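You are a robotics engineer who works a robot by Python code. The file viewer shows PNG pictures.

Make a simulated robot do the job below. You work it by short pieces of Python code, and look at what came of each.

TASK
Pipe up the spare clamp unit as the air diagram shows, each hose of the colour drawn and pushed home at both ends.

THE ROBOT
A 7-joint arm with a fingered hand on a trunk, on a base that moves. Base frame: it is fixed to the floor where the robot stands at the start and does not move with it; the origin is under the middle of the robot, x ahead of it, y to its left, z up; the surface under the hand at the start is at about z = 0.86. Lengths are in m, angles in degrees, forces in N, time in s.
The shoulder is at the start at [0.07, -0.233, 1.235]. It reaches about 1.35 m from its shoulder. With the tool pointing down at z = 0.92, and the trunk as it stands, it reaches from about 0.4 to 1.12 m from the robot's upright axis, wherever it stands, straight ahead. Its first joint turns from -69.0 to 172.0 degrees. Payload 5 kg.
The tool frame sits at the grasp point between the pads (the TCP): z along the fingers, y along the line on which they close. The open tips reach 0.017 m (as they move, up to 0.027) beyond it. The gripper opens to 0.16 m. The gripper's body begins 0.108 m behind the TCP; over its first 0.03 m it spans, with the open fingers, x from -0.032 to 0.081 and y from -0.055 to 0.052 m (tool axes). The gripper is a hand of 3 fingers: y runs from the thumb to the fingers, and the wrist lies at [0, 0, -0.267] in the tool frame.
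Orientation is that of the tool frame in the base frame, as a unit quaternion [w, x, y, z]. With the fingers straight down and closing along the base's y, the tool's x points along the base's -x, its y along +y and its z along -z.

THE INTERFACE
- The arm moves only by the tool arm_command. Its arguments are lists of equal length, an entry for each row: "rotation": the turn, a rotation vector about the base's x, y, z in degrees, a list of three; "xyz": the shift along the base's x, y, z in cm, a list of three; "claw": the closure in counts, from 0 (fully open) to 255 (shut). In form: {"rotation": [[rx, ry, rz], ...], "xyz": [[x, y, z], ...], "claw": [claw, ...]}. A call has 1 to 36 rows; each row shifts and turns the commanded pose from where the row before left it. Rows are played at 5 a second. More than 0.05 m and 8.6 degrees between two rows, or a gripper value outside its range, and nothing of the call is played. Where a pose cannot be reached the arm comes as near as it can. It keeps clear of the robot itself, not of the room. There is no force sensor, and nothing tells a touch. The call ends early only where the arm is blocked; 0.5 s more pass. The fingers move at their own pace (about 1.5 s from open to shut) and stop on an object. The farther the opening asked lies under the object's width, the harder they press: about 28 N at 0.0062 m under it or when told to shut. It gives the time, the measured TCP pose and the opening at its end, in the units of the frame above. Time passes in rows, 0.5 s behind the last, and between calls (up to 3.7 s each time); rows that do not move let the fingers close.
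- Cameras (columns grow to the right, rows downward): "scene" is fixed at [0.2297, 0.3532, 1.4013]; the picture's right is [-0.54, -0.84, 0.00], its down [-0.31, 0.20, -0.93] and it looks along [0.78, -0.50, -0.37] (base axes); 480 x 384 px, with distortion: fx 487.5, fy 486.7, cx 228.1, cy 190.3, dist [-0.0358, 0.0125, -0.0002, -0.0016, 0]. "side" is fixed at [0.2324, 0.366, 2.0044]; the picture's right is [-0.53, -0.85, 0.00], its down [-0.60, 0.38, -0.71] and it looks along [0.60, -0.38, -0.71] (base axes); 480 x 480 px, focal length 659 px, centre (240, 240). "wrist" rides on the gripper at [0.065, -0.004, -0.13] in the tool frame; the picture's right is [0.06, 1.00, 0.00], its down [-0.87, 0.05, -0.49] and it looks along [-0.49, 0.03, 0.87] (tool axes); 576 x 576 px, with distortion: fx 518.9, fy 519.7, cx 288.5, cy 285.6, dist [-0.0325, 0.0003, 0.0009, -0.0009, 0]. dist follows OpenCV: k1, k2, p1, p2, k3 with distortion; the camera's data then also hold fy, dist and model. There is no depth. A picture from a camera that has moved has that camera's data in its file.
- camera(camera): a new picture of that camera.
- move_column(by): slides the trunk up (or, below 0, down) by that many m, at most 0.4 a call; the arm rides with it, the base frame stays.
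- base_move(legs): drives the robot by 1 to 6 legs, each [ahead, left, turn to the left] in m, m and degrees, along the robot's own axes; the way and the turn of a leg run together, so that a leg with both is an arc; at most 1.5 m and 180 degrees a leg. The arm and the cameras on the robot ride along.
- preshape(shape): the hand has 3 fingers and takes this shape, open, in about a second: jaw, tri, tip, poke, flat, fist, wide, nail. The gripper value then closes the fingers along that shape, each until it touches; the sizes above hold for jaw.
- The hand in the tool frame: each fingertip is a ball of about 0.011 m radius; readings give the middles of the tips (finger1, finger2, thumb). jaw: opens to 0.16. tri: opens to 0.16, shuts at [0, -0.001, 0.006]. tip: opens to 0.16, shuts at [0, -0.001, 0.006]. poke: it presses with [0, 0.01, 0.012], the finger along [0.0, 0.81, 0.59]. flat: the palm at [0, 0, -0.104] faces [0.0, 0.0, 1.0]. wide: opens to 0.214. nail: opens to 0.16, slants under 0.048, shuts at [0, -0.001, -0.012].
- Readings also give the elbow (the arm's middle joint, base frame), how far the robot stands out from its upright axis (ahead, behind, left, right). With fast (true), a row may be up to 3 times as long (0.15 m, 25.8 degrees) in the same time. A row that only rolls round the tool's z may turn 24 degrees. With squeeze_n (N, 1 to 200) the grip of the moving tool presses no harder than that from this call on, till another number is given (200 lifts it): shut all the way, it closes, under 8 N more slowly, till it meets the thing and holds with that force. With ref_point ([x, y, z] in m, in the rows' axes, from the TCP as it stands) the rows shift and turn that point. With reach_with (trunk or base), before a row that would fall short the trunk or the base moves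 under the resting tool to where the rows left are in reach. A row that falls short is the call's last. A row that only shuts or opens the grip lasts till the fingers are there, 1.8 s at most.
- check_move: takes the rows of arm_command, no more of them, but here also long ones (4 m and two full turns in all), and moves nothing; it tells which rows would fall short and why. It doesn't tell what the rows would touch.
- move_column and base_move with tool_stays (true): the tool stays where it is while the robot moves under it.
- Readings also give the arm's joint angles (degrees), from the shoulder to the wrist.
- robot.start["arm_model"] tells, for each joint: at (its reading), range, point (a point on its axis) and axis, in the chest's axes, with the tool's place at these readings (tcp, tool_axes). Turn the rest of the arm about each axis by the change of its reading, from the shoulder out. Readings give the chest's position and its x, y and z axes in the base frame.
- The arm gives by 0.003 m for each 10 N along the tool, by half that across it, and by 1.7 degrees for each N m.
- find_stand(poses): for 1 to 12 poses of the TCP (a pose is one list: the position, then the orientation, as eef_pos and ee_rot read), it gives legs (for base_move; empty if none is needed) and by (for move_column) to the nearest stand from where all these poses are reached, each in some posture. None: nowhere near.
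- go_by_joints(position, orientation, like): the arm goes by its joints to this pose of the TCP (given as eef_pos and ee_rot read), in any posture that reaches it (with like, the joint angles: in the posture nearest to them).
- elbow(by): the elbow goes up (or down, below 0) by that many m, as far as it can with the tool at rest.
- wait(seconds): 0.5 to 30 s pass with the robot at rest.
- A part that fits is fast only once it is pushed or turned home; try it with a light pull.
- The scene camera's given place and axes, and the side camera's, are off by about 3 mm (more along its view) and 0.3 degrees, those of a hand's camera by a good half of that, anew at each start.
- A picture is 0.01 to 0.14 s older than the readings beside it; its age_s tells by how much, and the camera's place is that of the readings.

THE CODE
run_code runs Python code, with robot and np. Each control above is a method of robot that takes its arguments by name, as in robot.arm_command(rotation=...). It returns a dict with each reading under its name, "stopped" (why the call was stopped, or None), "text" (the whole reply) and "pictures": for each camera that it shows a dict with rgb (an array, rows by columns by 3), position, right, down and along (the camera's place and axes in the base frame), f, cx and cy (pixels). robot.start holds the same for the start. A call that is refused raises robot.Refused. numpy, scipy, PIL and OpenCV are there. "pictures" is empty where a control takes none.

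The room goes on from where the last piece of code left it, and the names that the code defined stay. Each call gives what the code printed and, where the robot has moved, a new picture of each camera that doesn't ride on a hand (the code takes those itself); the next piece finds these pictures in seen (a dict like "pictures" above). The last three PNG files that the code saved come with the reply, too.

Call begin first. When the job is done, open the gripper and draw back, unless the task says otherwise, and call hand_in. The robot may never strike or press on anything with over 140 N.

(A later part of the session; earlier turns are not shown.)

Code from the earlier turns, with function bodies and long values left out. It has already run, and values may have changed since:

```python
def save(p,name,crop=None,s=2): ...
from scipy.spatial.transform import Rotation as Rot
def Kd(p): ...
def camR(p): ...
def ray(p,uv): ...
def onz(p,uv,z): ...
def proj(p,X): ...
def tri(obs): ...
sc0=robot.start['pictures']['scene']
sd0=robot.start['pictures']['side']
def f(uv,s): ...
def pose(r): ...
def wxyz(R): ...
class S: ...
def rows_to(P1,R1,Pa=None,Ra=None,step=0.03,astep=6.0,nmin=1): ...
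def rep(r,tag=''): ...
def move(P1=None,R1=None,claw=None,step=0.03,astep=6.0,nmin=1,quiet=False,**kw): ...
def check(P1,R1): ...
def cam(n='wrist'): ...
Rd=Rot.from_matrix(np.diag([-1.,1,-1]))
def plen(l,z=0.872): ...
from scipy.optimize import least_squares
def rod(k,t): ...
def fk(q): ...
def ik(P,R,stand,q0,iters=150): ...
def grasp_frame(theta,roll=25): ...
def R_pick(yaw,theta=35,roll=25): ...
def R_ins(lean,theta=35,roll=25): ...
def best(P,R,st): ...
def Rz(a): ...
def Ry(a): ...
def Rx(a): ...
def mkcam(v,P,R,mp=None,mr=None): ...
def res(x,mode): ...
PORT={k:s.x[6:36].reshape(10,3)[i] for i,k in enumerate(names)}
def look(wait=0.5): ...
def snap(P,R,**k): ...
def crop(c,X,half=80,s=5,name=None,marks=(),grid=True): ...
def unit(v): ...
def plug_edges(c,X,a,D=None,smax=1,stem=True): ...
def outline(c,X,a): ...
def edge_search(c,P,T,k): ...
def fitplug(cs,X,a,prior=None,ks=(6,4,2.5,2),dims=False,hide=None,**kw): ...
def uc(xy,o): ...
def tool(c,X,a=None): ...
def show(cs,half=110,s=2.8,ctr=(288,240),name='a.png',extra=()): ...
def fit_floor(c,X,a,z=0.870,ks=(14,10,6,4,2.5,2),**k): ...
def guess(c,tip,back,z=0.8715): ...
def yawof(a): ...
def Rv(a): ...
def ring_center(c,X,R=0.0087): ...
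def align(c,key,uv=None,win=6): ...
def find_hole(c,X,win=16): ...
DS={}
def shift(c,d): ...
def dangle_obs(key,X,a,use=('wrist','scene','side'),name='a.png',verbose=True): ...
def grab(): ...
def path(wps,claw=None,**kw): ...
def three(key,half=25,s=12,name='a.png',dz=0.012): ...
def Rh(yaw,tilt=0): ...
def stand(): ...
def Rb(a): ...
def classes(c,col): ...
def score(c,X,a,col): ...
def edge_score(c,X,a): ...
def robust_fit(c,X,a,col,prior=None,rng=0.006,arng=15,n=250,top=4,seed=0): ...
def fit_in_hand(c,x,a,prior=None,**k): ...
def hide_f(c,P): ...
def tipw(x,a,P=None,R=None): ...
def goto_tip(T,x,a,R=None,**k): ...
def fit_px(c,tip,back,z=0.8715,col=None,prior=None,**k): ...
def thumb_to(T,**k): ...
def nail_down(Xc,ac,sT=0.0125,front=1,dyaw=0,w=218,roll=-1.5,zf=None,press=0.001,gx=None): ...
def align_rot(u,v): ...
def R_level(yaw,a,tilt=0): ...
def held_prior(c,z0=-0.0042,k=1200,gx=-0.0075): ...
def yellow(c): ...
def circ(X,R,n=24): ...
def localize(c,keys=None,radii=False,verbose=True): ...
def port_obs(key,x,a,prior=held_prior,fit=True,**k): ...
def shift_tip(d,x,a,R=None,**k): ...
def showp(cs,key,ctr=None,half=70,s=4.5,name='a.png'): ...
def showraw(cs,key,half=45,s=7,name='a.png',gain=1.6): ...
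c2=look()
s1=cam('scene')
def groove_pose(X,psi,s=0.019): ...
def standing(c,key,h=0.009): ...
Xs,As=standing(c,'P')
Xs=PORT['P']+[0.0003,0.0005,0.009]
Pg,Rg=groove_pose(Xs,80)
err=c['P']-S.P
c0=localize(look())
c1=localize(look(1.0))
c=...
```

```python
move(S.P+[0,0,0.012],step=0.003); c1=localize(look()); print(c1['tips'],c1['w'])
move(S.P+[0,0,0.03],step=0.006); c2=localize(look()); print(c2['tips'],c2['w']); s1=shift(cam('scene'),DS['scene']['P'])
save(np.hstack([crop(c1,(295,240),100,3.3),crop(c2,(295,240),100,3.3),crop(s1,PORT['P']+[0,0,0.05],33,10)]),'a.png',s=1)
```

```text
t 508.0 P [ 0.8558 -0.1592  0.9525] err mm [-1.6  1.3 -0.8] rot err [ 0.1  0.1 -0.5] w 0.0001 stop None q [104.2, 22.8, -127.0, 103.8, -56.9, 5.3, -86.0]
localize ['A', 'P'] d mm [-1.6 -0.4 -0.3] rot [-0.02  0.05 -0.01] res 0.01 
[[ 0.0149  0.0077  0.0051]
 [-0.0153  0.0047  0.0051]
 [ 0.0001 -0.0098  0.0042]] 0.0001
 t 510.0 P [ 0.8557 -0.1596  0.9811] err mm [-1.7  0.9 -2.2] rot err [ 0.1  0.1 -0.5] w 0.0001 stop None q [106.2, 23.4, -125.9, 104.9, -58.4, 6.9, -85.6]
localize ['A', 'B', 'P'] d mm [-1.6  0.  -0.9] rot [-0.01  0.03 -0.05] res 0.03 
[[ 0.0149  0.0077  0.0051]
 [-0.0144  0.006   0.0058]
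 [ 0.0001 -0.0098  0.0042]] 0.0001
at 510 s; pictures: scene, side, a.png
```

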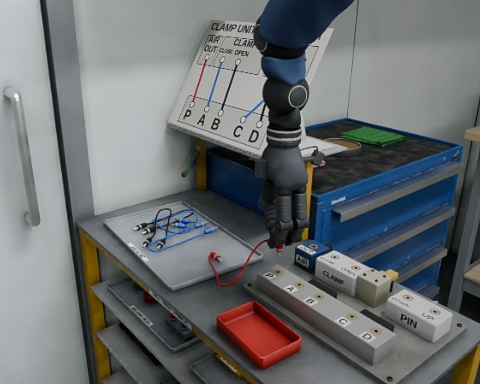

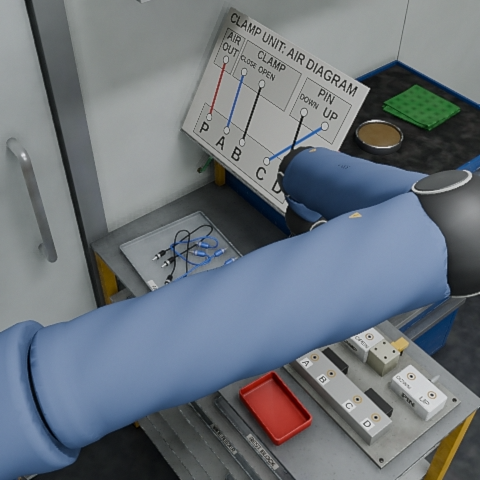

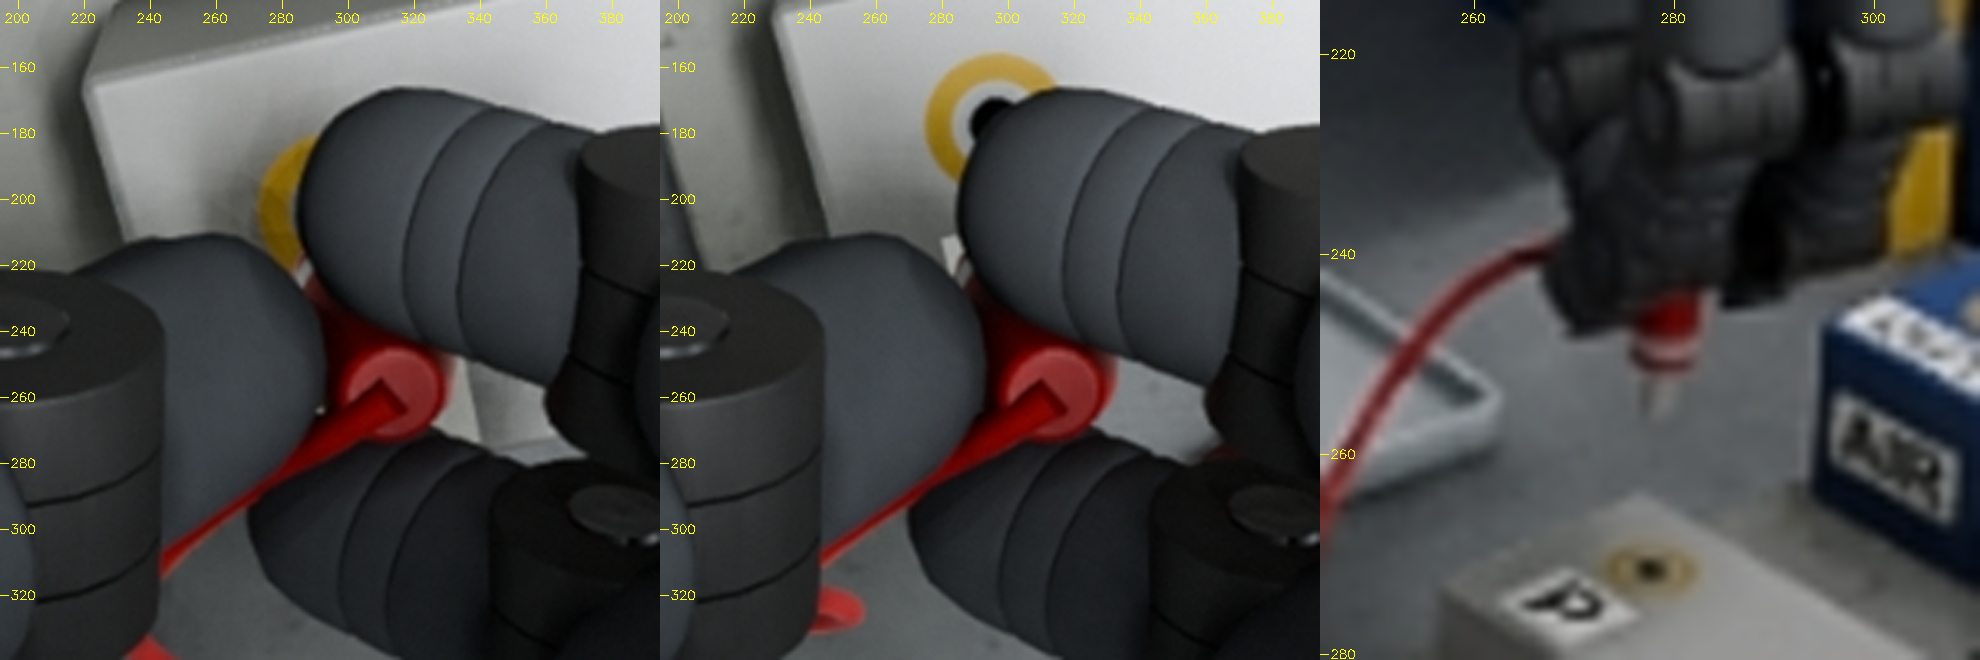

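```python
def refine_fixed(c0,name):
    """pose correction of a fixed camera from the ports"""
    ks=[k for k in DS[name] if not(name=='side' and k=='OPEN')]
    def mv(x):
        c=dict(c0); c['position']=np.array(c0['position'])+x[:3]*1e-3; M=(Rot.from_rotvec(x[3:]*1e-3)*Rot.from_matrix(camR(c0))).as_matrix(); c.update(right=M[:,0],down=M[:,1],along=M[:,2]); return c
    so=least_squares(lambda x:np.r_[np.concatenate([(proj(mv(x),PORT[k])-proj(c0,PORT[k])-DS[name][k])/0.15 for k in ks]),x[:3]/3.5,x[3:]/5.5],np.zeros(6))
    c=mv(so.x); print(name,so.x,np.abs(so.fun[:-6]).mean()*0.15); return {k:c[k] for k in('position','right','down','along')}
FIX={'scene':refine_fixed(sc0,'scene'),'side':refine_fixed(sd0,'side')}
def fcam(n='scene',avg=1):
    cs=[cam(n) for i in range(avg)]; c=dict(cs[0]); c['rgb']=np.mean([np.asarray(q['rgb'],float) for q in cs],0); c.update(FIX[n]); return c
def to_tool(c,P,R):
    c=dict(c); c.pop('tips',None); M=R.inv().as_matrix()@camR(c); c.update(position=R.inv().apply(np.array(c['position'])-P),right=M[:,0],down=M[:,1],along=M[:,2]); return c
def turn_about_tip(T,psi,xt,**k):
    R=Rz(psi)*Rd; return move(np.array(T)-R.apply(xt),R,**k)
xt=np.array([0.002,0.002,0.037]); T0=PORT['P']+[-0.02,-0.03,0.022]
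tv=[]
for psi in (80,50,-10,-40):
    turn_about_tip(T0,psi,xt,step=0.01,quiet=True); c=localize(look()); tv.append((c,to_tool(fcam(),c['P'],c['R'])))
save(np.hstack([crop(s_,xt-[0,0,0.012],20,11,marks=[xt]) for c,s_ in tv]),'a.png',s=1)
save(np.hstack([crop(c,(305,245),50,4.4) for c,s_ in tv]),'b.png',s=1)
```

```text
scene [ 2.3571  0.7381 -4.8069 -5.5665  4.3745  0.0536] 0.10004766094094464
side [ 0.0429  0.0062 -3.1889 -2.2028  1.9279  1.9286] 0.05454454196802141
localize ['B'] d mm [-1.1 -0.4  0.4] rot [-0.    0.04  0.02] res 0.07 
localize ['A', 'B', 'OUT'] d mm [-0.5  0.2 -0.6] rot [ 0.02  0.04 -0.08] res 0.03 
localize ['A', 'CLOSE'] d mm [-0.8 -0.6  0.1] rot [-0.01  0.02 -0.16] res 0.02 
localize ['A', 'OPEN', 'OUT', 'P'] d mm [-0.3 -0.6 -0. ] rot [-0.02 -0.01 -0.06] res 0.01
at 522 s; pictures: scene, side, a.png, b.png
```

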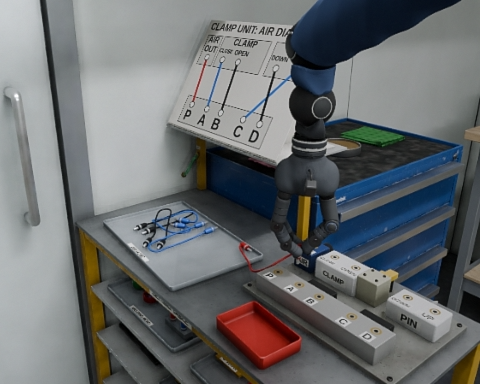

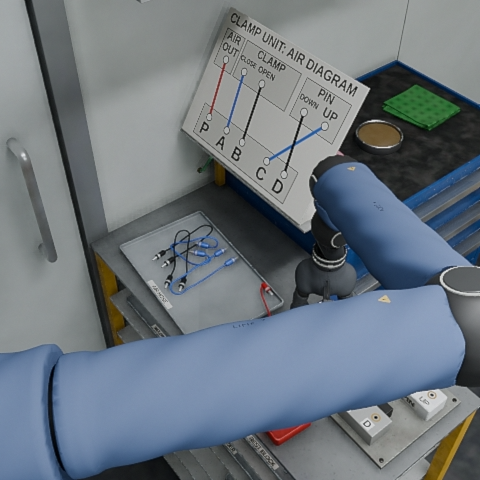

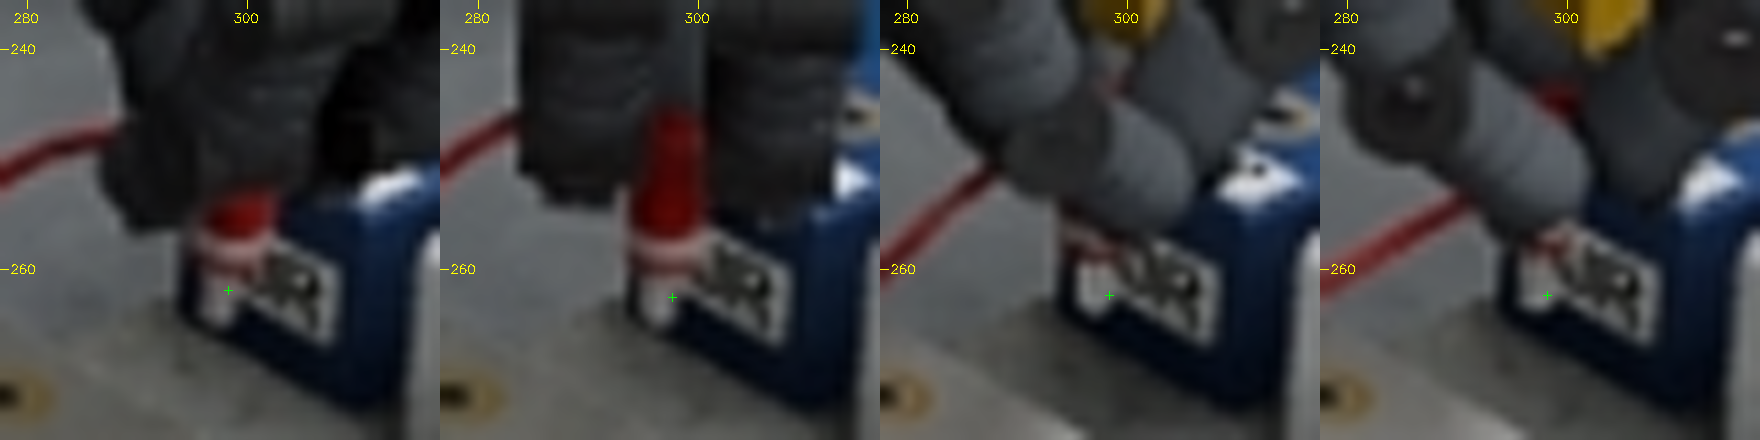

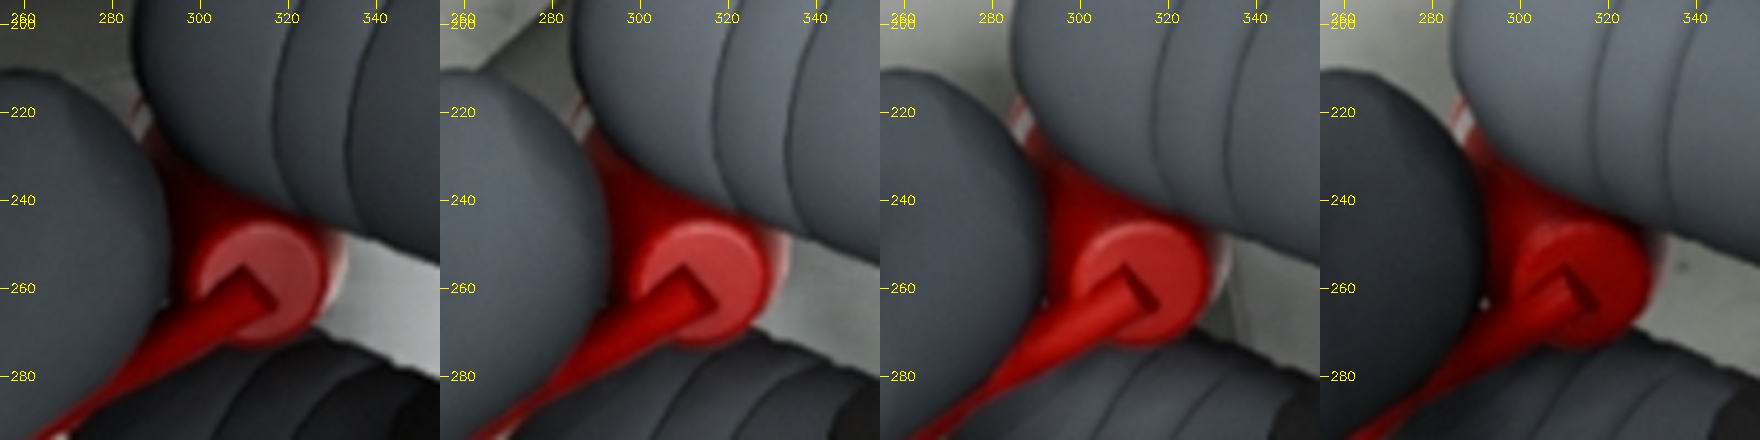

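```python
ob=[]
for (c,s_),uv in zip(tv,[(215,316),(216,316),(214,308),(214,302)]):
    crop(s_,xt-[0,0,0.012],20,11); ob.append((s_,uc(uv,crop.o)))
tipT,e=tri(ob); print(tipT,e)
wc=to_tool(tv[-1][0],tv[-1][0]['P'],tv[-1][0]['R']); o,v_=ray(wc,(313.5,259))
ts=np.arange(0.1,0.2,0.0001); dd=np.abs(np.linalg.norm(o+ts[:,None]*v_-tipT,axis=1)-0.0388); back=o+v_*ts[dd[:500].argmin()]; print(back)
a=unit(tipT-back); x=tipT-0.0127*a; print(x,a)
x2,a2=fitplug([s_ for c,s_ in tv],x,a,ks=(1.5,1.2,1.0),smax=0.010,prior=lambda X,a:(proj(wc,X-0.0261*a)-[313.5,259])*1.0); print(x2,a2,x2+0.0127*a2)
save(np.hstack([crop(s_,xt-[0,0,0.012],20,11,marks=outline(s_,x2,a2)) for c,s_ in tv]),'a.png',s=1)
crop(wc,(305,245),50,6,'b.png',marks=outline(wc,x2,a2));
```

```text
[-0.0007  0.0035  0.0404] [[0.2, -0.2], [-0.1, 0.2], [-0.2, -0.2], [0.2, 0.2]]
[0.0004 0.0065 0.0017]
[-0.0003  0.0045  0.0277] [-0.027  -0.0756  0.9968]
[0.0001 0.0041 0.0281] [-0.0026 -0.0925  0.9957] [0.0001 0.0029 0.0407]
at 522 s; pictures: a.png, b.png
```

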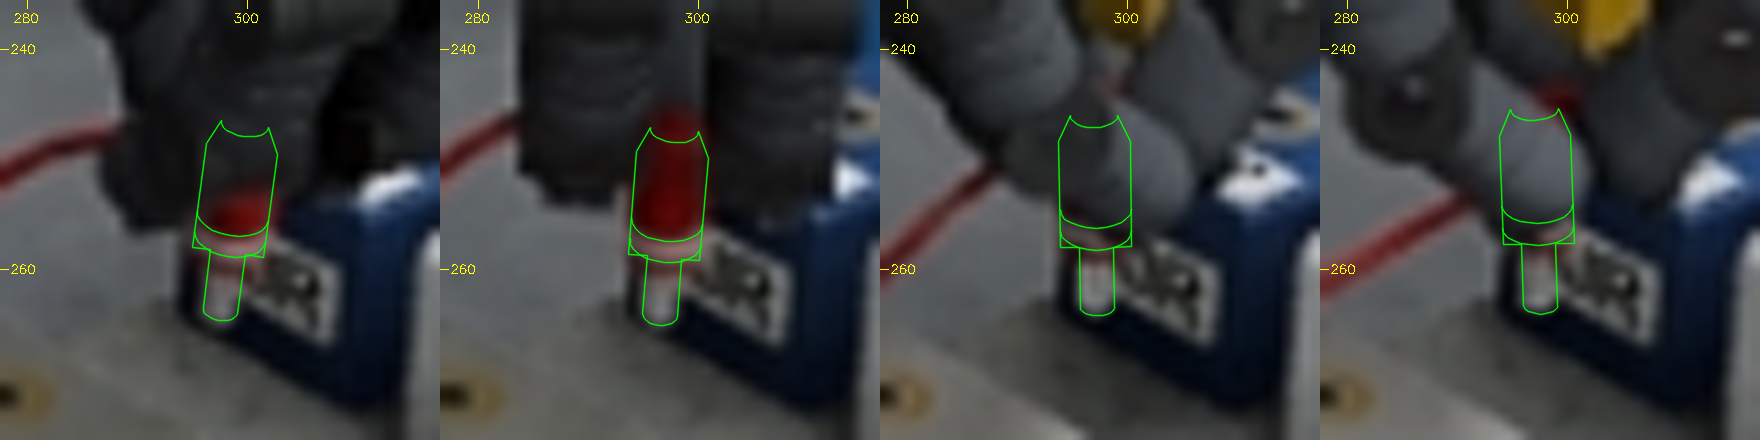

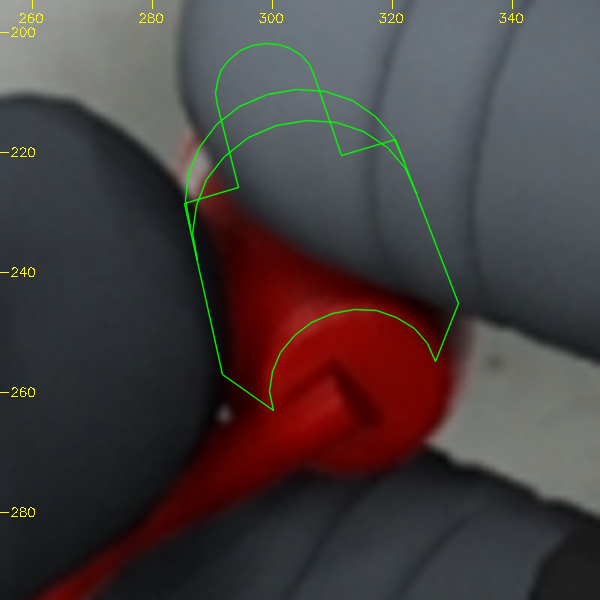

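```python
x,a=np.array([0.0,0.0042,0.0279]),unit([-0.01,-0.088,1])
def R_up(psi,a): return Rz(psi)*Rd*align_rot(a,[0,0,1])
def where(key,x,a,verbose=True):
    c=look(); c['ft']=(x,a); c=localize(c,verbose=verbose); X,A=c['fit']; e=X+0.013*A-PORT[key]
    if verbose: print('  tip-hole mm',np.round(e*1000,1),'axis',A,'tips',c['tips'].ravel())
    return c,e
def servo(key,x,a,h,n=3,tol=0.0004):
    for i in range(n):
        c,e=where(key,x,a); d=np.array([0,0,h])-e
        if np.linalg.norm(d[:2])<tol and abs(d[2])<0.0012: break
        move(S.P+d*[0.8,0.8,1] if np.linalg.norm(d[:2])<0.0015 else S.P+d,step=0.004,quiet=True)
    else: c,e=where(key,x,a)
    return c,e
def show2(pairs,key,name='a.png'):
    top=np.hstack([crop(c,(300,240),60,3.5,marks=outline(c,*c['fit'])+[PORT[key]]) for c,s_ in pairs])
    bot=np.hstack([crop(s_,PORT[key]+[0,0,0.012],15,14,marks=(outline(s_,*c['fit']) if i==0 else [])+[PORT[key]]) for i,(c,s_) in enumerate(pairs)])
    save(np.vstack([top,bot]),name,s=1)
R1=R_up(5,a)
goto_tip(PORT['OUT']+[-0.02,0.04,0.025],x,a,R1,step=0.01); goto_tip(PORT['OUT']+[0,0,0.015],x,a,step=0.008)
c,e=servo('OUT',x,a,0.003); show2([(c,fcam())],'OUT')
```

```text
t 524.5 P [ 0.8597 -0.2422  0.9796] err mm [-1.9  0.1 -1.5] rot err [-0.1  0.  -0.3] w 0.0001 stop None q [99.5, 21.4, -117.7, 87.1, -68.9, 14.1, -24.3]
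 t 526.2 P [ 0.8809 -0.2816  0.9687] err mm [-0.7  0.7 -2.4] rot err [ 0.   0.1 -0.3] w 0.0001 stop None q [98.4, 17.3, -119.0, 78.9, -68.3, 16.8, -27.8]
localize ['CLOSE', 'OUT'] d mm [-1.3 -0.1 -0. ] rot [-0.01  0.03  0.02] res 0.01 
  tip-hole mm [-2.3 -0.  13.6] axis [-0.0009 -0.0005 -1.    ] tips [ 0.0154  0.0067  0.0047 -0.0157  0.0048  0.0076  0.0002 -0.0096  0.0045]
localize ['CLOSE', 'OUT'] d mm [-0.9  0.  -0.2] rot [-0.    0.02  0.01] res 0.01 
  tip-hole mm [-0.1  0.3  3.8] axis [-0.0005 -0.0006 -1.    ] tips [ 0.0154  0.0067  0.0047 -0.0157  0.0048  0.0076  0.0002 -0.0096  0.0045]
at 528 s; pictures: scene, side, a.png
```

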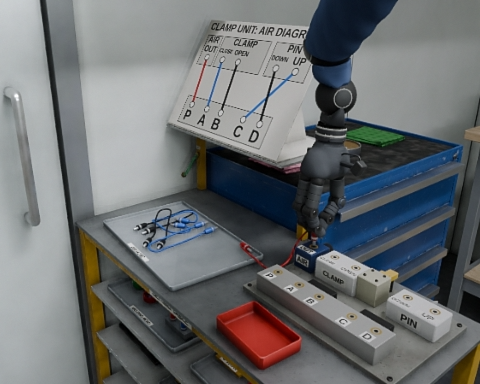

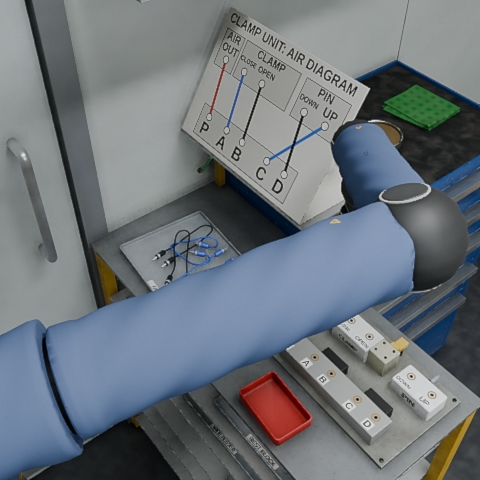

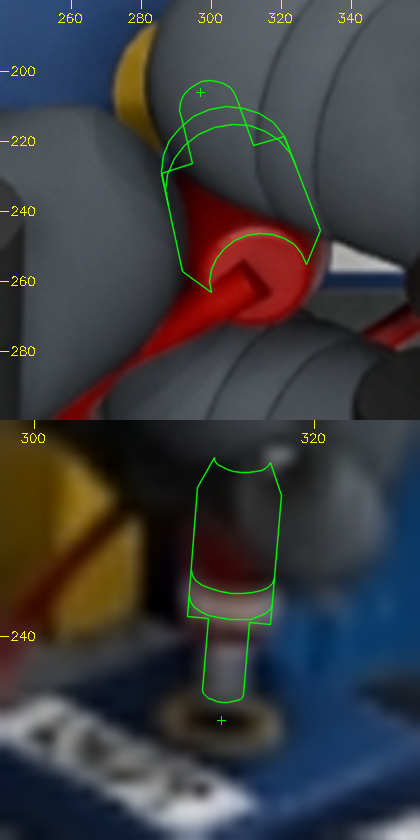

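```python
pr=[]
for dz in (0.0045,0.003,0.003):
    move(S.P+[0,0,-dz],step=0.0015,quiet=True); c,e=where('OUT',x,a); pr.append((c,fcam())); print(S.P,c['P'])
show2(pr,'OUT')
```

```text
localize ['CLOSE'] d mm [-0.8 -0.2 -0.2] rot [-0.01  0.03  0.  ] res 0.02 
  tip-hole mm [-0.3  0.2 -1.8] axis [-0.0005 -0.0008 -1.    ] tips [ 0.0154  0.0067  0.0047 -0.0157  0.0048  0.0076  0.0002 -0.0096  0.0045]
[ 0.8839 -0.2823  0.956 ] [ 0.8814 -0.2821  0.9544]
localize ['CLOSE'] d mm [-0.7  0.4 -0.3] rot [0.01 0.02 0.  ] res 0.05 
  tip-hole mm [-0.   0.  -3.5] axis [-0.0008 -0.0005 -1.    ] tips [ 0.0154  0.0067  0.0047 -0.0157  0.0048  0.0076  0.0002 -0.0096  0.0045]
[ 0.8839 -0.2823  0.953 ] [ 0.8816 -0.2823  0.9526]
localize ['CLOSE'] d mm [-0.6 -0.3 -0.4] rot [-0.02  0.02  0.  ] res 0.02 
  tip-hole mm [ 0.9 -0.8 -6.3] axis [ 0.0002  0.0005 -1.    ] tips [ 0.0149  0.005   0.0037 -0.0146  0.0055  0.0065  0.0002 -0.0101  0.0038]
[ 0.8839 -0.2823  0.95  ] [ 0.8825 -0.2832  0.9498]
at 533 s; pictures: scene, side, a.png
```

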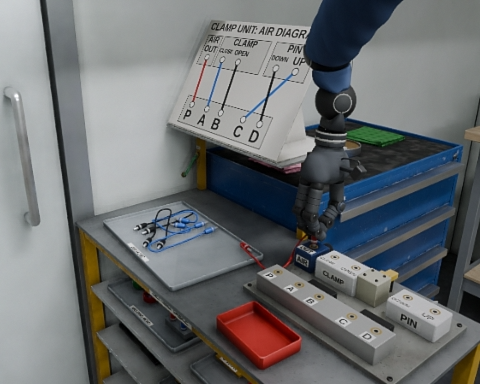

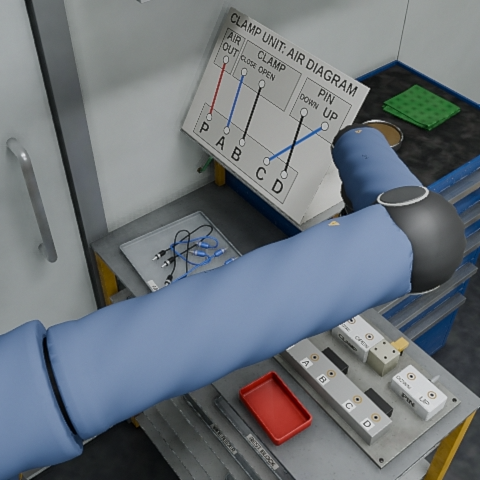

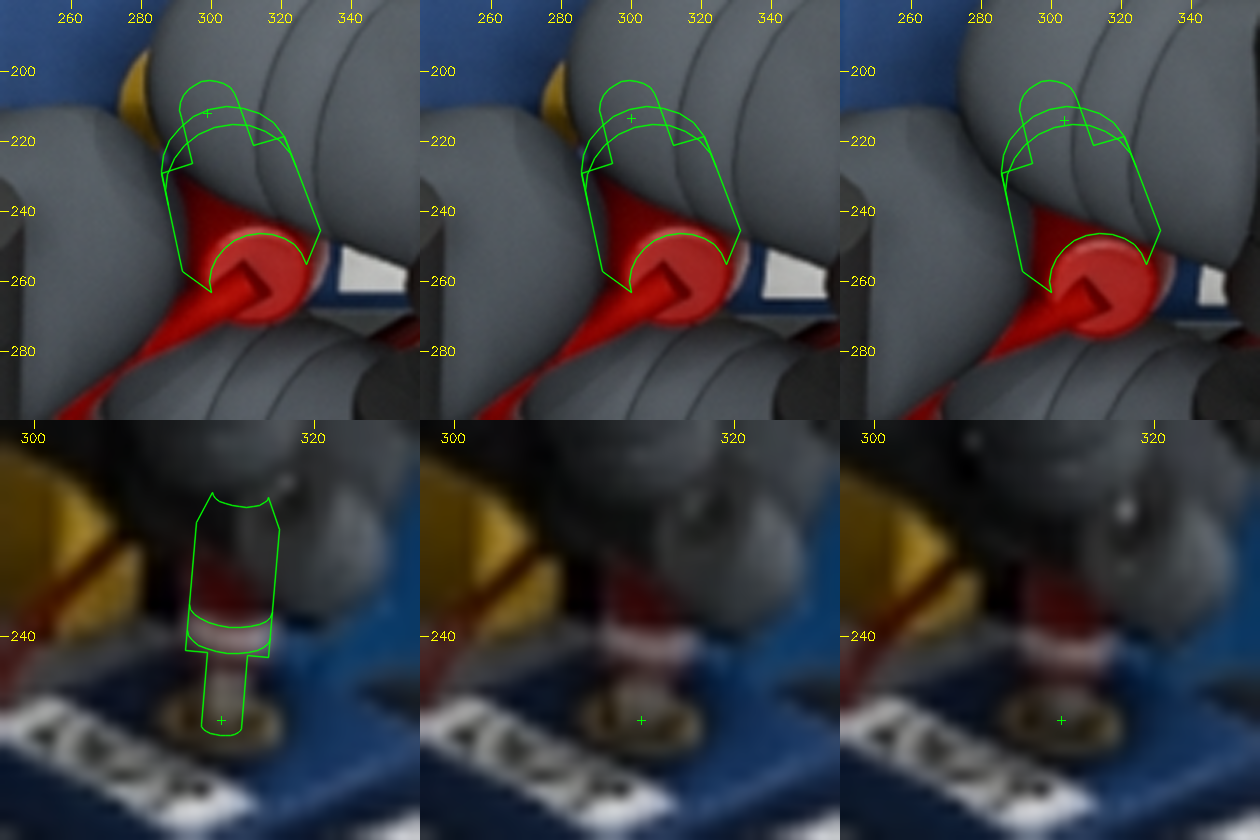

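```python
move(S.P+[0,0,0.001],quiet=True); move(claw=215); c0=look()
move(S.P+[0,0,0.045],step=0.008); robot.preshape(shape='nail'); S.claw=0; move(claw=200); robot.wait(seconds=1)
Rp=Rz(5)*Rd
NAILT=np.array([0,-0.0255,0.0])
top=PORT['OUT']+[0,0,0.009+0.026]
move(top+[0,0,0.02]-Rp.apply(NAILT),Rp,step=0.008); c1=localize(look()); print(c1['tips'],(c1['P']-S.P)*1000); s1=fcam()
save(np.hstack([crop(c0,(300,240),120,2.5),crop(c1,(260,240),120,2.5,marks=[top,PORT['OUT']]),crop(s1,top,30,10,marks=[top,PORT['OUT']])]),'a.png',s=1)
```

```text
t 534.2 P [ 0.8838 -0.2824  0.9481] err mm [-0.1 -0.1 -2.9] rot err [ 0.  -0.1 -0.2] w 0.0277 stop None q [97.0, 16.7, -119.2, 77.8, -67.5, 16.0, -27.9]
 t 536.4 P [ 0.8826 -0.2838  0.994 ] err mm [-1.3 -1.5 -2. ] rot err [ 0.  -0.1 -0.2] w 0.026 stop None q [99.7, 17.4, -117.9, 79.3, -69.9, 17.4, -27.8]
 t 540.3 P [ 0.8822 -0.2842  0.9935] err mm [-1.7 -1.9 -2.5] rot err [ 0.  -0.1 -0.2] w 0.0346 stop None q [99.7, 17.4, -117.9, 79.2, -69.9, 17.5, -27.9]
 t 542.9 P [ 0.8766 -0.2503  0.9685] err mm [-1.9  0.  -2.2] rot err [ 0.1  0.1 -0.4] w 0.0347 stop None q [99.0, 21.1, -117.9, 89.0, -65.8, 8.6, -21.7]
localize ['CLOSE', 'OUT', 'P'] d mm [-1.3 -0.   0. ] rot [ 0.01  0.03 -0.05] res 0.02 
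[[ 0.0148  0.0283 -0.012 ]
 [-0.0156  0.0291 -0.0119]
 [ 0.0004 -0.0284 -0.0133]] [-2.7304 -0.2419 -1.0885]
at 543 s; pictures: scene, side, a.png
```

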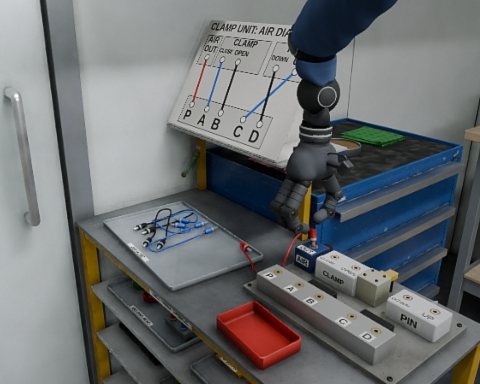

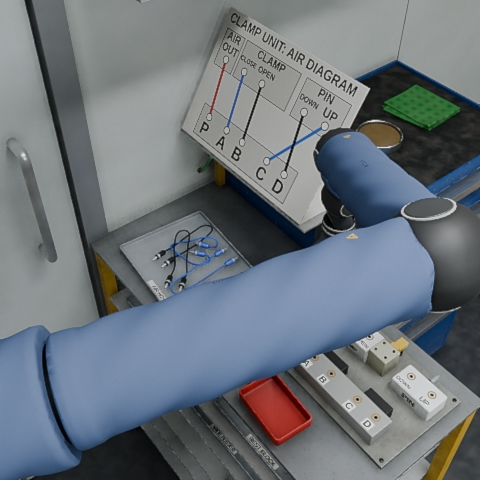

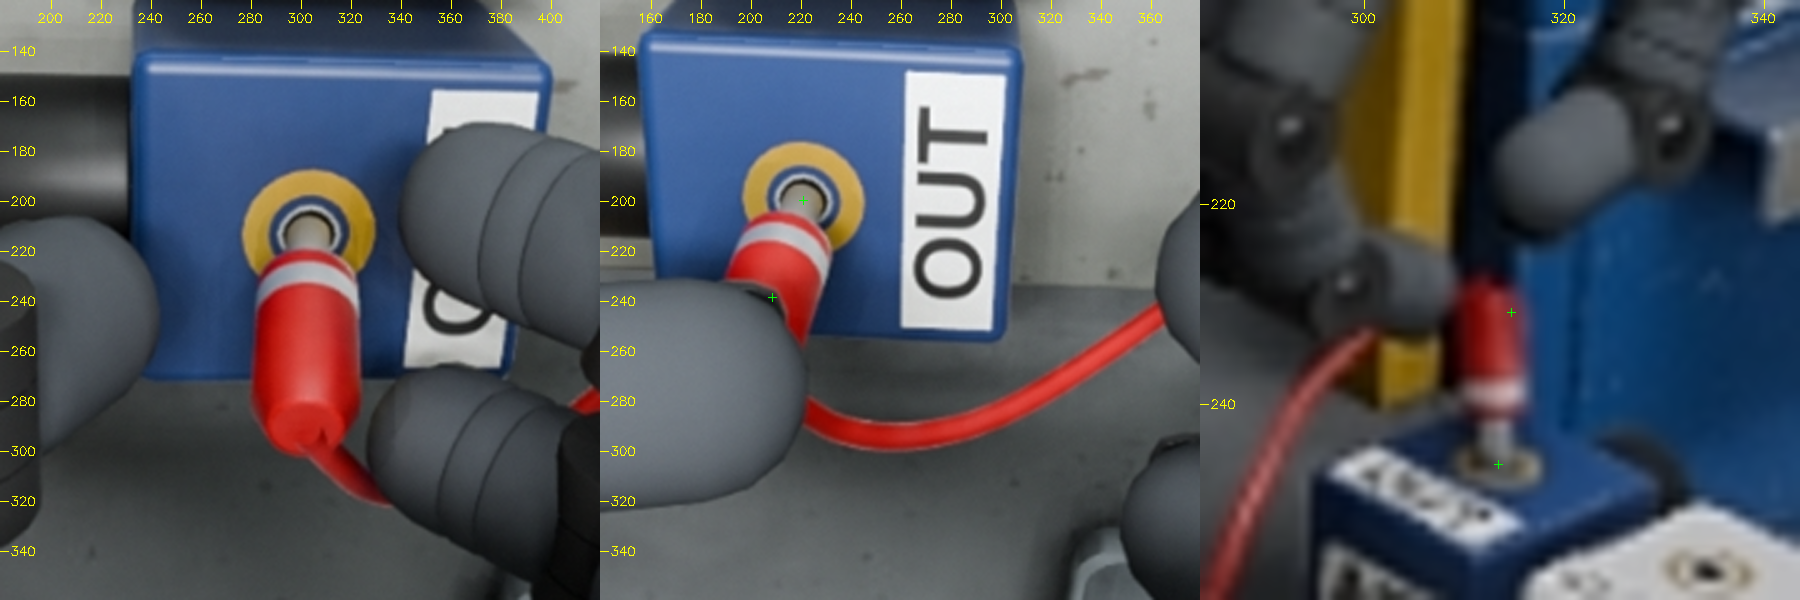

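```python
def standing(cs,key,h=0.009,a0=(0,0,-1)):
    pr=lambda X,a:(X-a*(X[2]-PORT[key][2])/a[2]-PORT[key])[:2]*2500
    best_=None
    for dx in (-0.18,0,0.18):
        for dy in (-0.18,0,0.18):
          for hh in (h,):
            a=unit(np.array(a0)+[dx,dy,0]); X=PORT[key]-a*hh
            X,A=robust_fit(cs[0],X,a,S.col,prior=pr,rng=0.002,arng=4,n=30,top=1)
            if best_ is None or robust_fit.s>best_[0]: best_=(robust_fit.s,X,A)
    _,X,A=best_
    if len(cs)>1: X,A=fitplug(cs,X,A,prior=pr,ks=(2,1.5,1.2),hide=lambda c,P:hide_f(c,P) if 'tips' in c else 1)
    for c in cs: c['fit']=(X,A)
    print('standing',key,'shoulder',np.round((X-PORT[key])*1000,1),'axis',A,'top',np.round((X-0.0261*A-PORT[key])*1000,1),round(best_[0],2)); return X,A
c0=localize(c0); Xs,As=standing([c0,s1],'OUT')
save(np.hstack([crop(c0,(300,240),120,2.5,marks=outline(c0,Xs,As)),crop(c1,(260,240),120,2.5,marks=outline(c1,Xs,As)),crop(s1,top,30,10,marks=outline(s1,Xs,As))]),'a.png',s=1)
```

```text
localize ['CLOSE', 'OUT'] d mm [-0.9 -0.3  0.1] rot [-0.01  0.02 -0.06] res 0.14 
standing OUT shoulder [ 0.5 -0.9 11. ] axis [-0.0526  0.1201 -0.9914] top [ 1.8 -4.1 36.9] 3.39
at 543 s; pictures: a.png
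```

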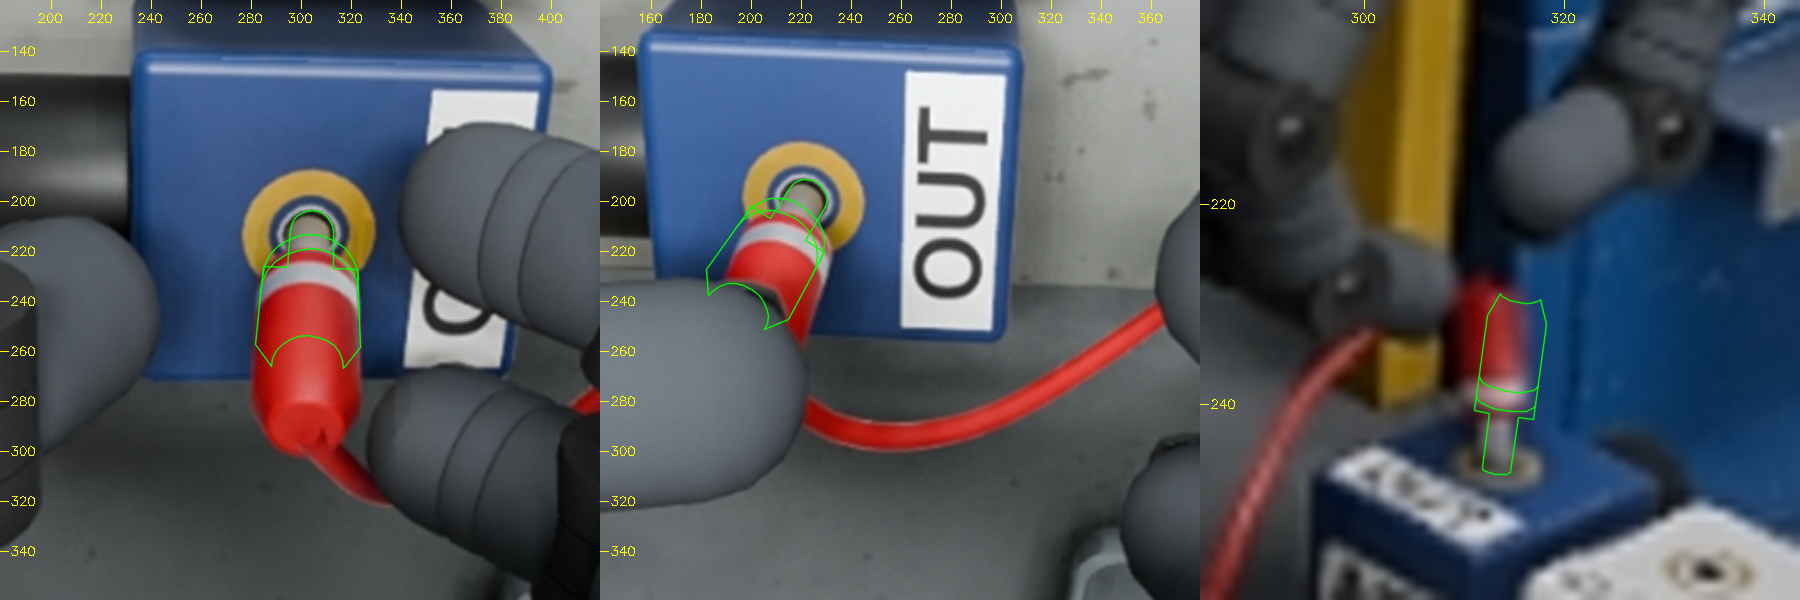

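```python
crop(c0,(300,240),120,2.5); u0=uc((307,428),crop.o); crop(s1,top,30,10); u1=uc((290,288),crop.o)
T,e=tri([(c0,u0),(s1,u1)]); print((T-PORT['OUT'])*1000,e)
def from_top(cs,key,T):
    a=unit(PORT[key]-T); X=T+0.0261*a
    pr=lambda X,a:(X-a*(X[2]-PORT[key][2])/a[2]-PORT[key])[:2]*2500
    X,A=fitplug(cs,X,a,prior=pr,ks=(3,2,1.5),hide=lambda c,P:hide_f(c,P) if 'tips' in c else 1)
    for c in cs: c['fit']=(X,A)
    print('standing',key,'shoulder',np.round((X-PORT[key])*1000,1),'axis',A,'top',np.round((X-0.0261*A-PORT[key])*1000,1)); return X,A
Xs,As=from_top([c0,s1],'OUT',T)
save(np.hstack([crop(c0,(300,240),120,2.5,marks=outline(c0,Xs,As)),crop(c1,(260,240),120,2.5,marks=outline(c1,Xs,As)),crop(s1,top,30,10,marks=outline(s1,Xs,As))]),'a.png',s=1)
```

```text
[ 9.7541 -2.7981 35.8628] [[-0.3, -0.9], [-0.1, -0.1]]
standing OUT shoulder [ 2.4 -0.8 11.5] axis [-0.2623  0.0914 -0.9606] top [ 9.2 -3.2 36.6]
at 543 s; pictures: a.png
```

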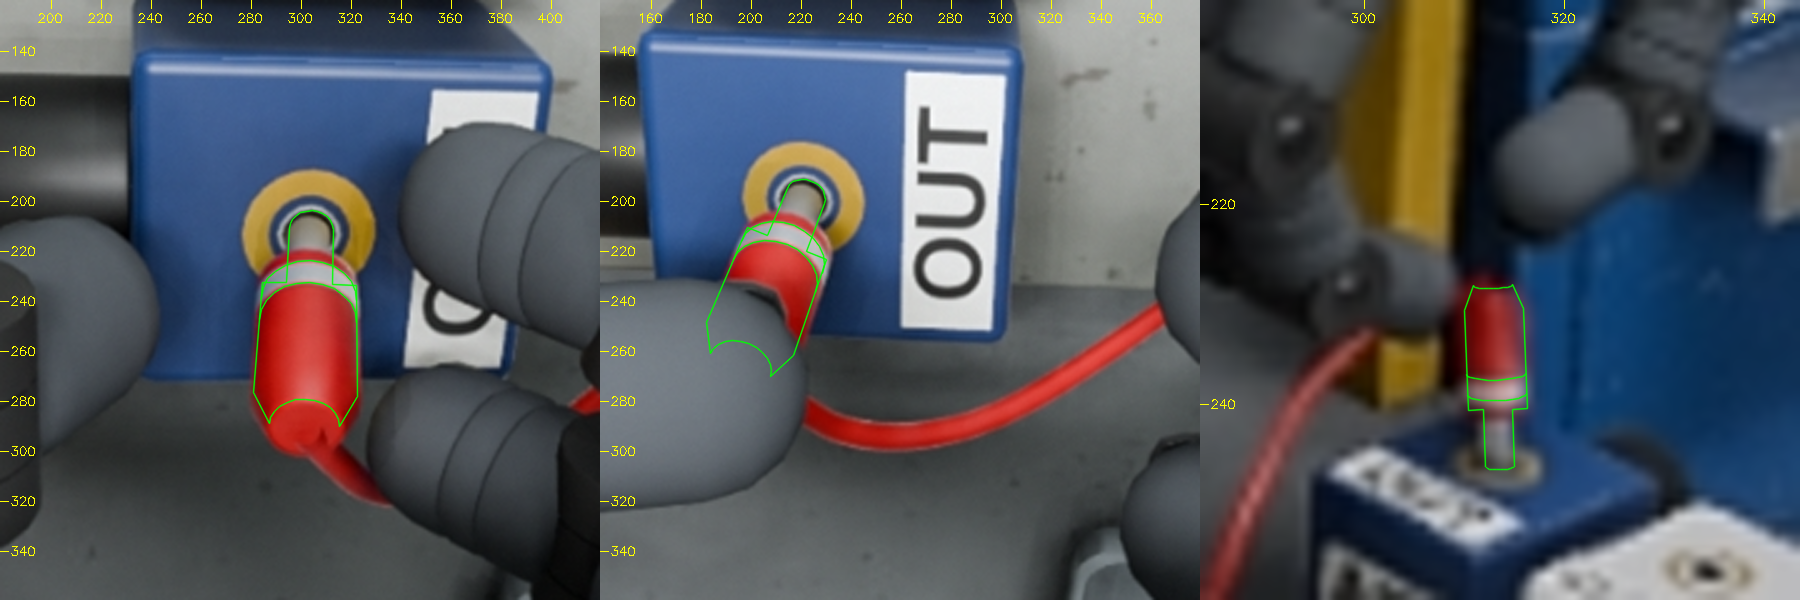

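```python
NAILT=np.array([0,-0.026,-0.001])
def nail_to(T,err,**k): return move(np.array(T)-S.R.apply(NAILT)-err,quiet=True,**k)
def nail_obs(key):
    c=localize(look(),verbose=False); n=c['P']+c['R'].apply(NAILT); print('nail rel port',np.round((n-PORT[key])*1000,1),'cmd',np.round((S.P+S.R.apply(NAILT)-PORT[key])*1000,1),c.get('used'),'thumb',c['tips'][2]); return c,fcam()
def show3(pairs,key,name='a.png'):
    top=np.hstack([crop(c,PORT[key]+[0,0,0.015],60,3.5,marks=[PORT[key]]) for c,s_ in pairs])
    bot=np.hstack([crop(s_,PORT[key]+[0,0,0.02],21,10,marks=[PORT[key]]) for c,s_ in pairs])
    save(np.vstack([top,bot]),name,s=1)
err=c1['P']-S.P; O=PORT['OUT']
nail_to(O+[0.0075,-0.0025,0.043],err,step=0.005); pr=[nail_obs('OUT')]; err=pr[0][0]['P']-S.P
nail_to(O+[0.0075,-0.0025,0.0365],err,step=0.002); pr.append(nail_obs('OUT'))
nail_to(O+[0.003,-0.001,0.036],err,step=0.001); pr.append(nail_obs('OUT'))
nail_to(O+[-0.0015,0.0005,0.034],err,step=0.001); pr.append(nail_obs('OUT'))
show3(pr,'OUT')
```

```text
nail rel port [ 6.9 -2.1 42.7] cmd [10.2 -2.3 44.1] ['OUT', 'P'] thumb [ 0.0004 -0.0284 -0.0133]
nail rel port [ 8.5 -3.4 35.9] cmd [10.8 -2.6 37.8] ['OUT'] thumb [ 0.0002 -0.0293 -0.0139]
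nail rel port [ 3.8 -1.5 37.3] cmd [ 6.3 -1.1 37.3] ['CLOSE', 'OUT', 'P'] thumb [ 0.0001 -0.0285 -0.0136]
nail rel port [ 0.2  0.5 36.2] cmd [ 1.8  0.4 35.3] ['CLOSE', 'OUT', 'P'] thumb [ 0.0001 -0.0285 -0.0136]
at 550 s; pictures: scene, side, a.png
```

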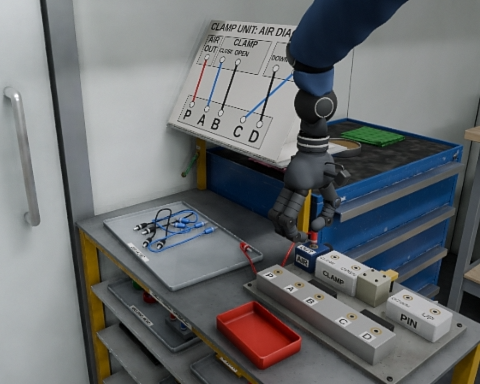

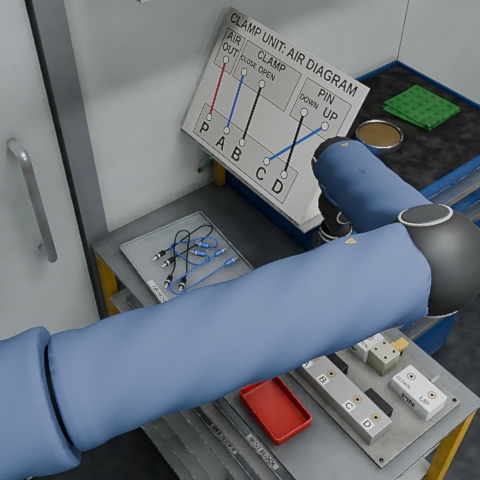

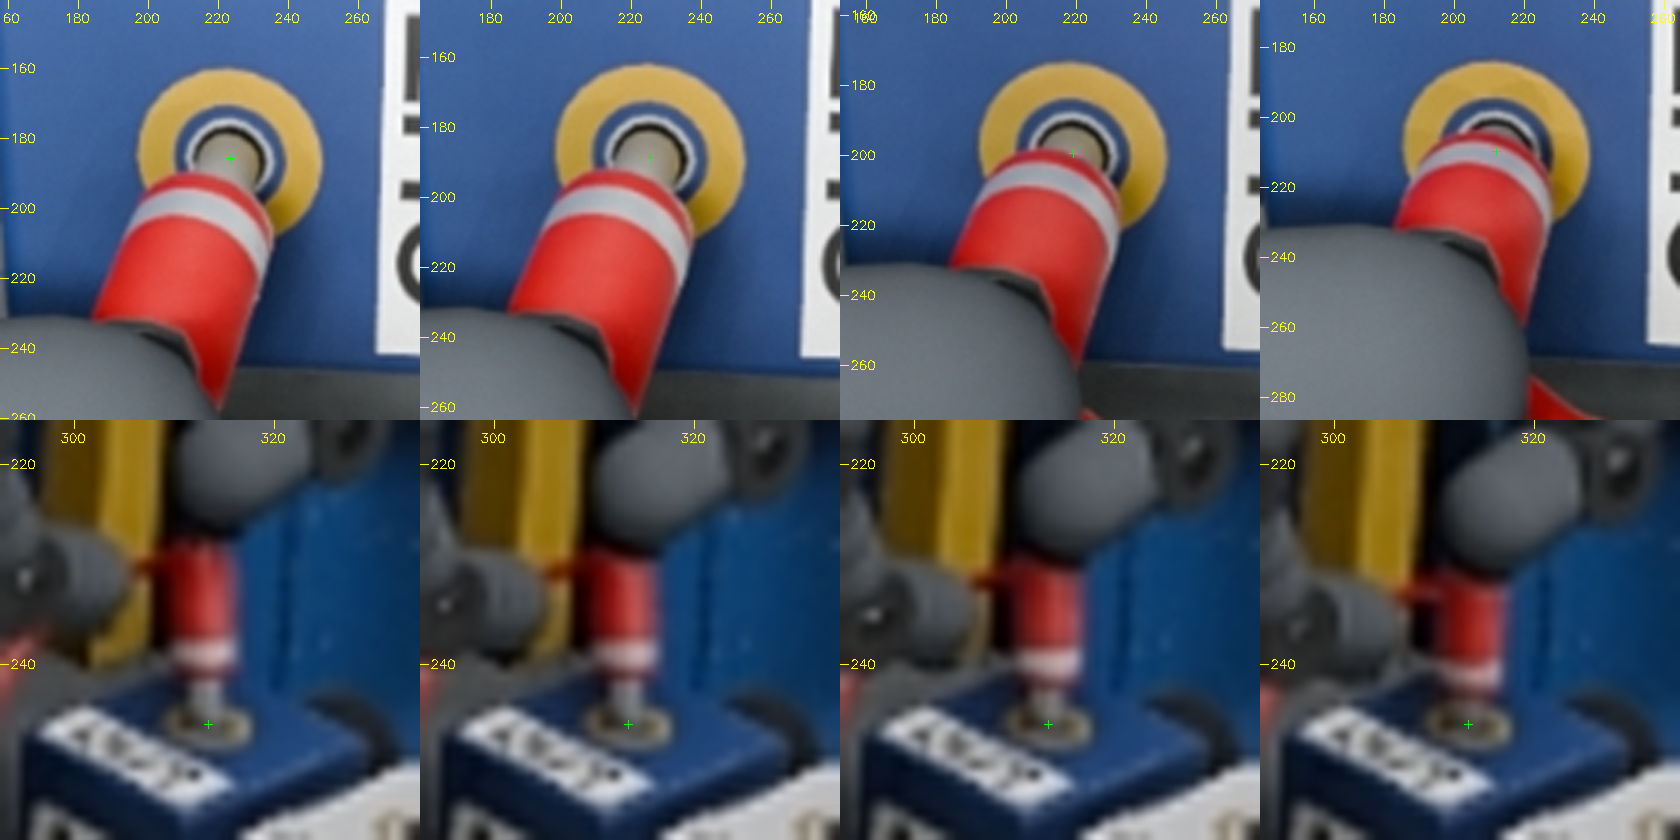

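```python
pr=[]
for d in ([-0.0015,0,-0.002],[0,0,-0.003],[0,0,-0.003],[0,0,-0.003]):
    move(S.P+d,step=0.001,quiet=True); pr.append(nail_obs('OUT'))
show3(pr,'OUT')
```

```text
nail rel port [-2.3  0.1 33.2] cmd [ 0.3  0.4 33.3] ['CLOSE', 'OUT', 'P'] thumb [ 0.0001 -0.0285 -0.0136]
nail rel port [-2.2 -0.3 31.6] cmd [ 0.3  0.4 30.3] ['CLOSE', 'OUT', 'P'] thumb [-0.0008 -0.0293 -0.0141]
nail rel port [-2.3 -0.7 30.7] cmd [ 0.3  0.4 27.3] ['CLOSE', 'OUT', 'P'] thumb [ 0.0004 -0.0285 -0.0132]
nail rel port [-1.8  0.6 26.7] cmd [ 0.3  0.4 24.3] ['CLOSE', 'OUT', 'P'] thumb [ 0.0011 -0.0304 -0.0132]
at 556 s; pictures: scene, side, a.png
```

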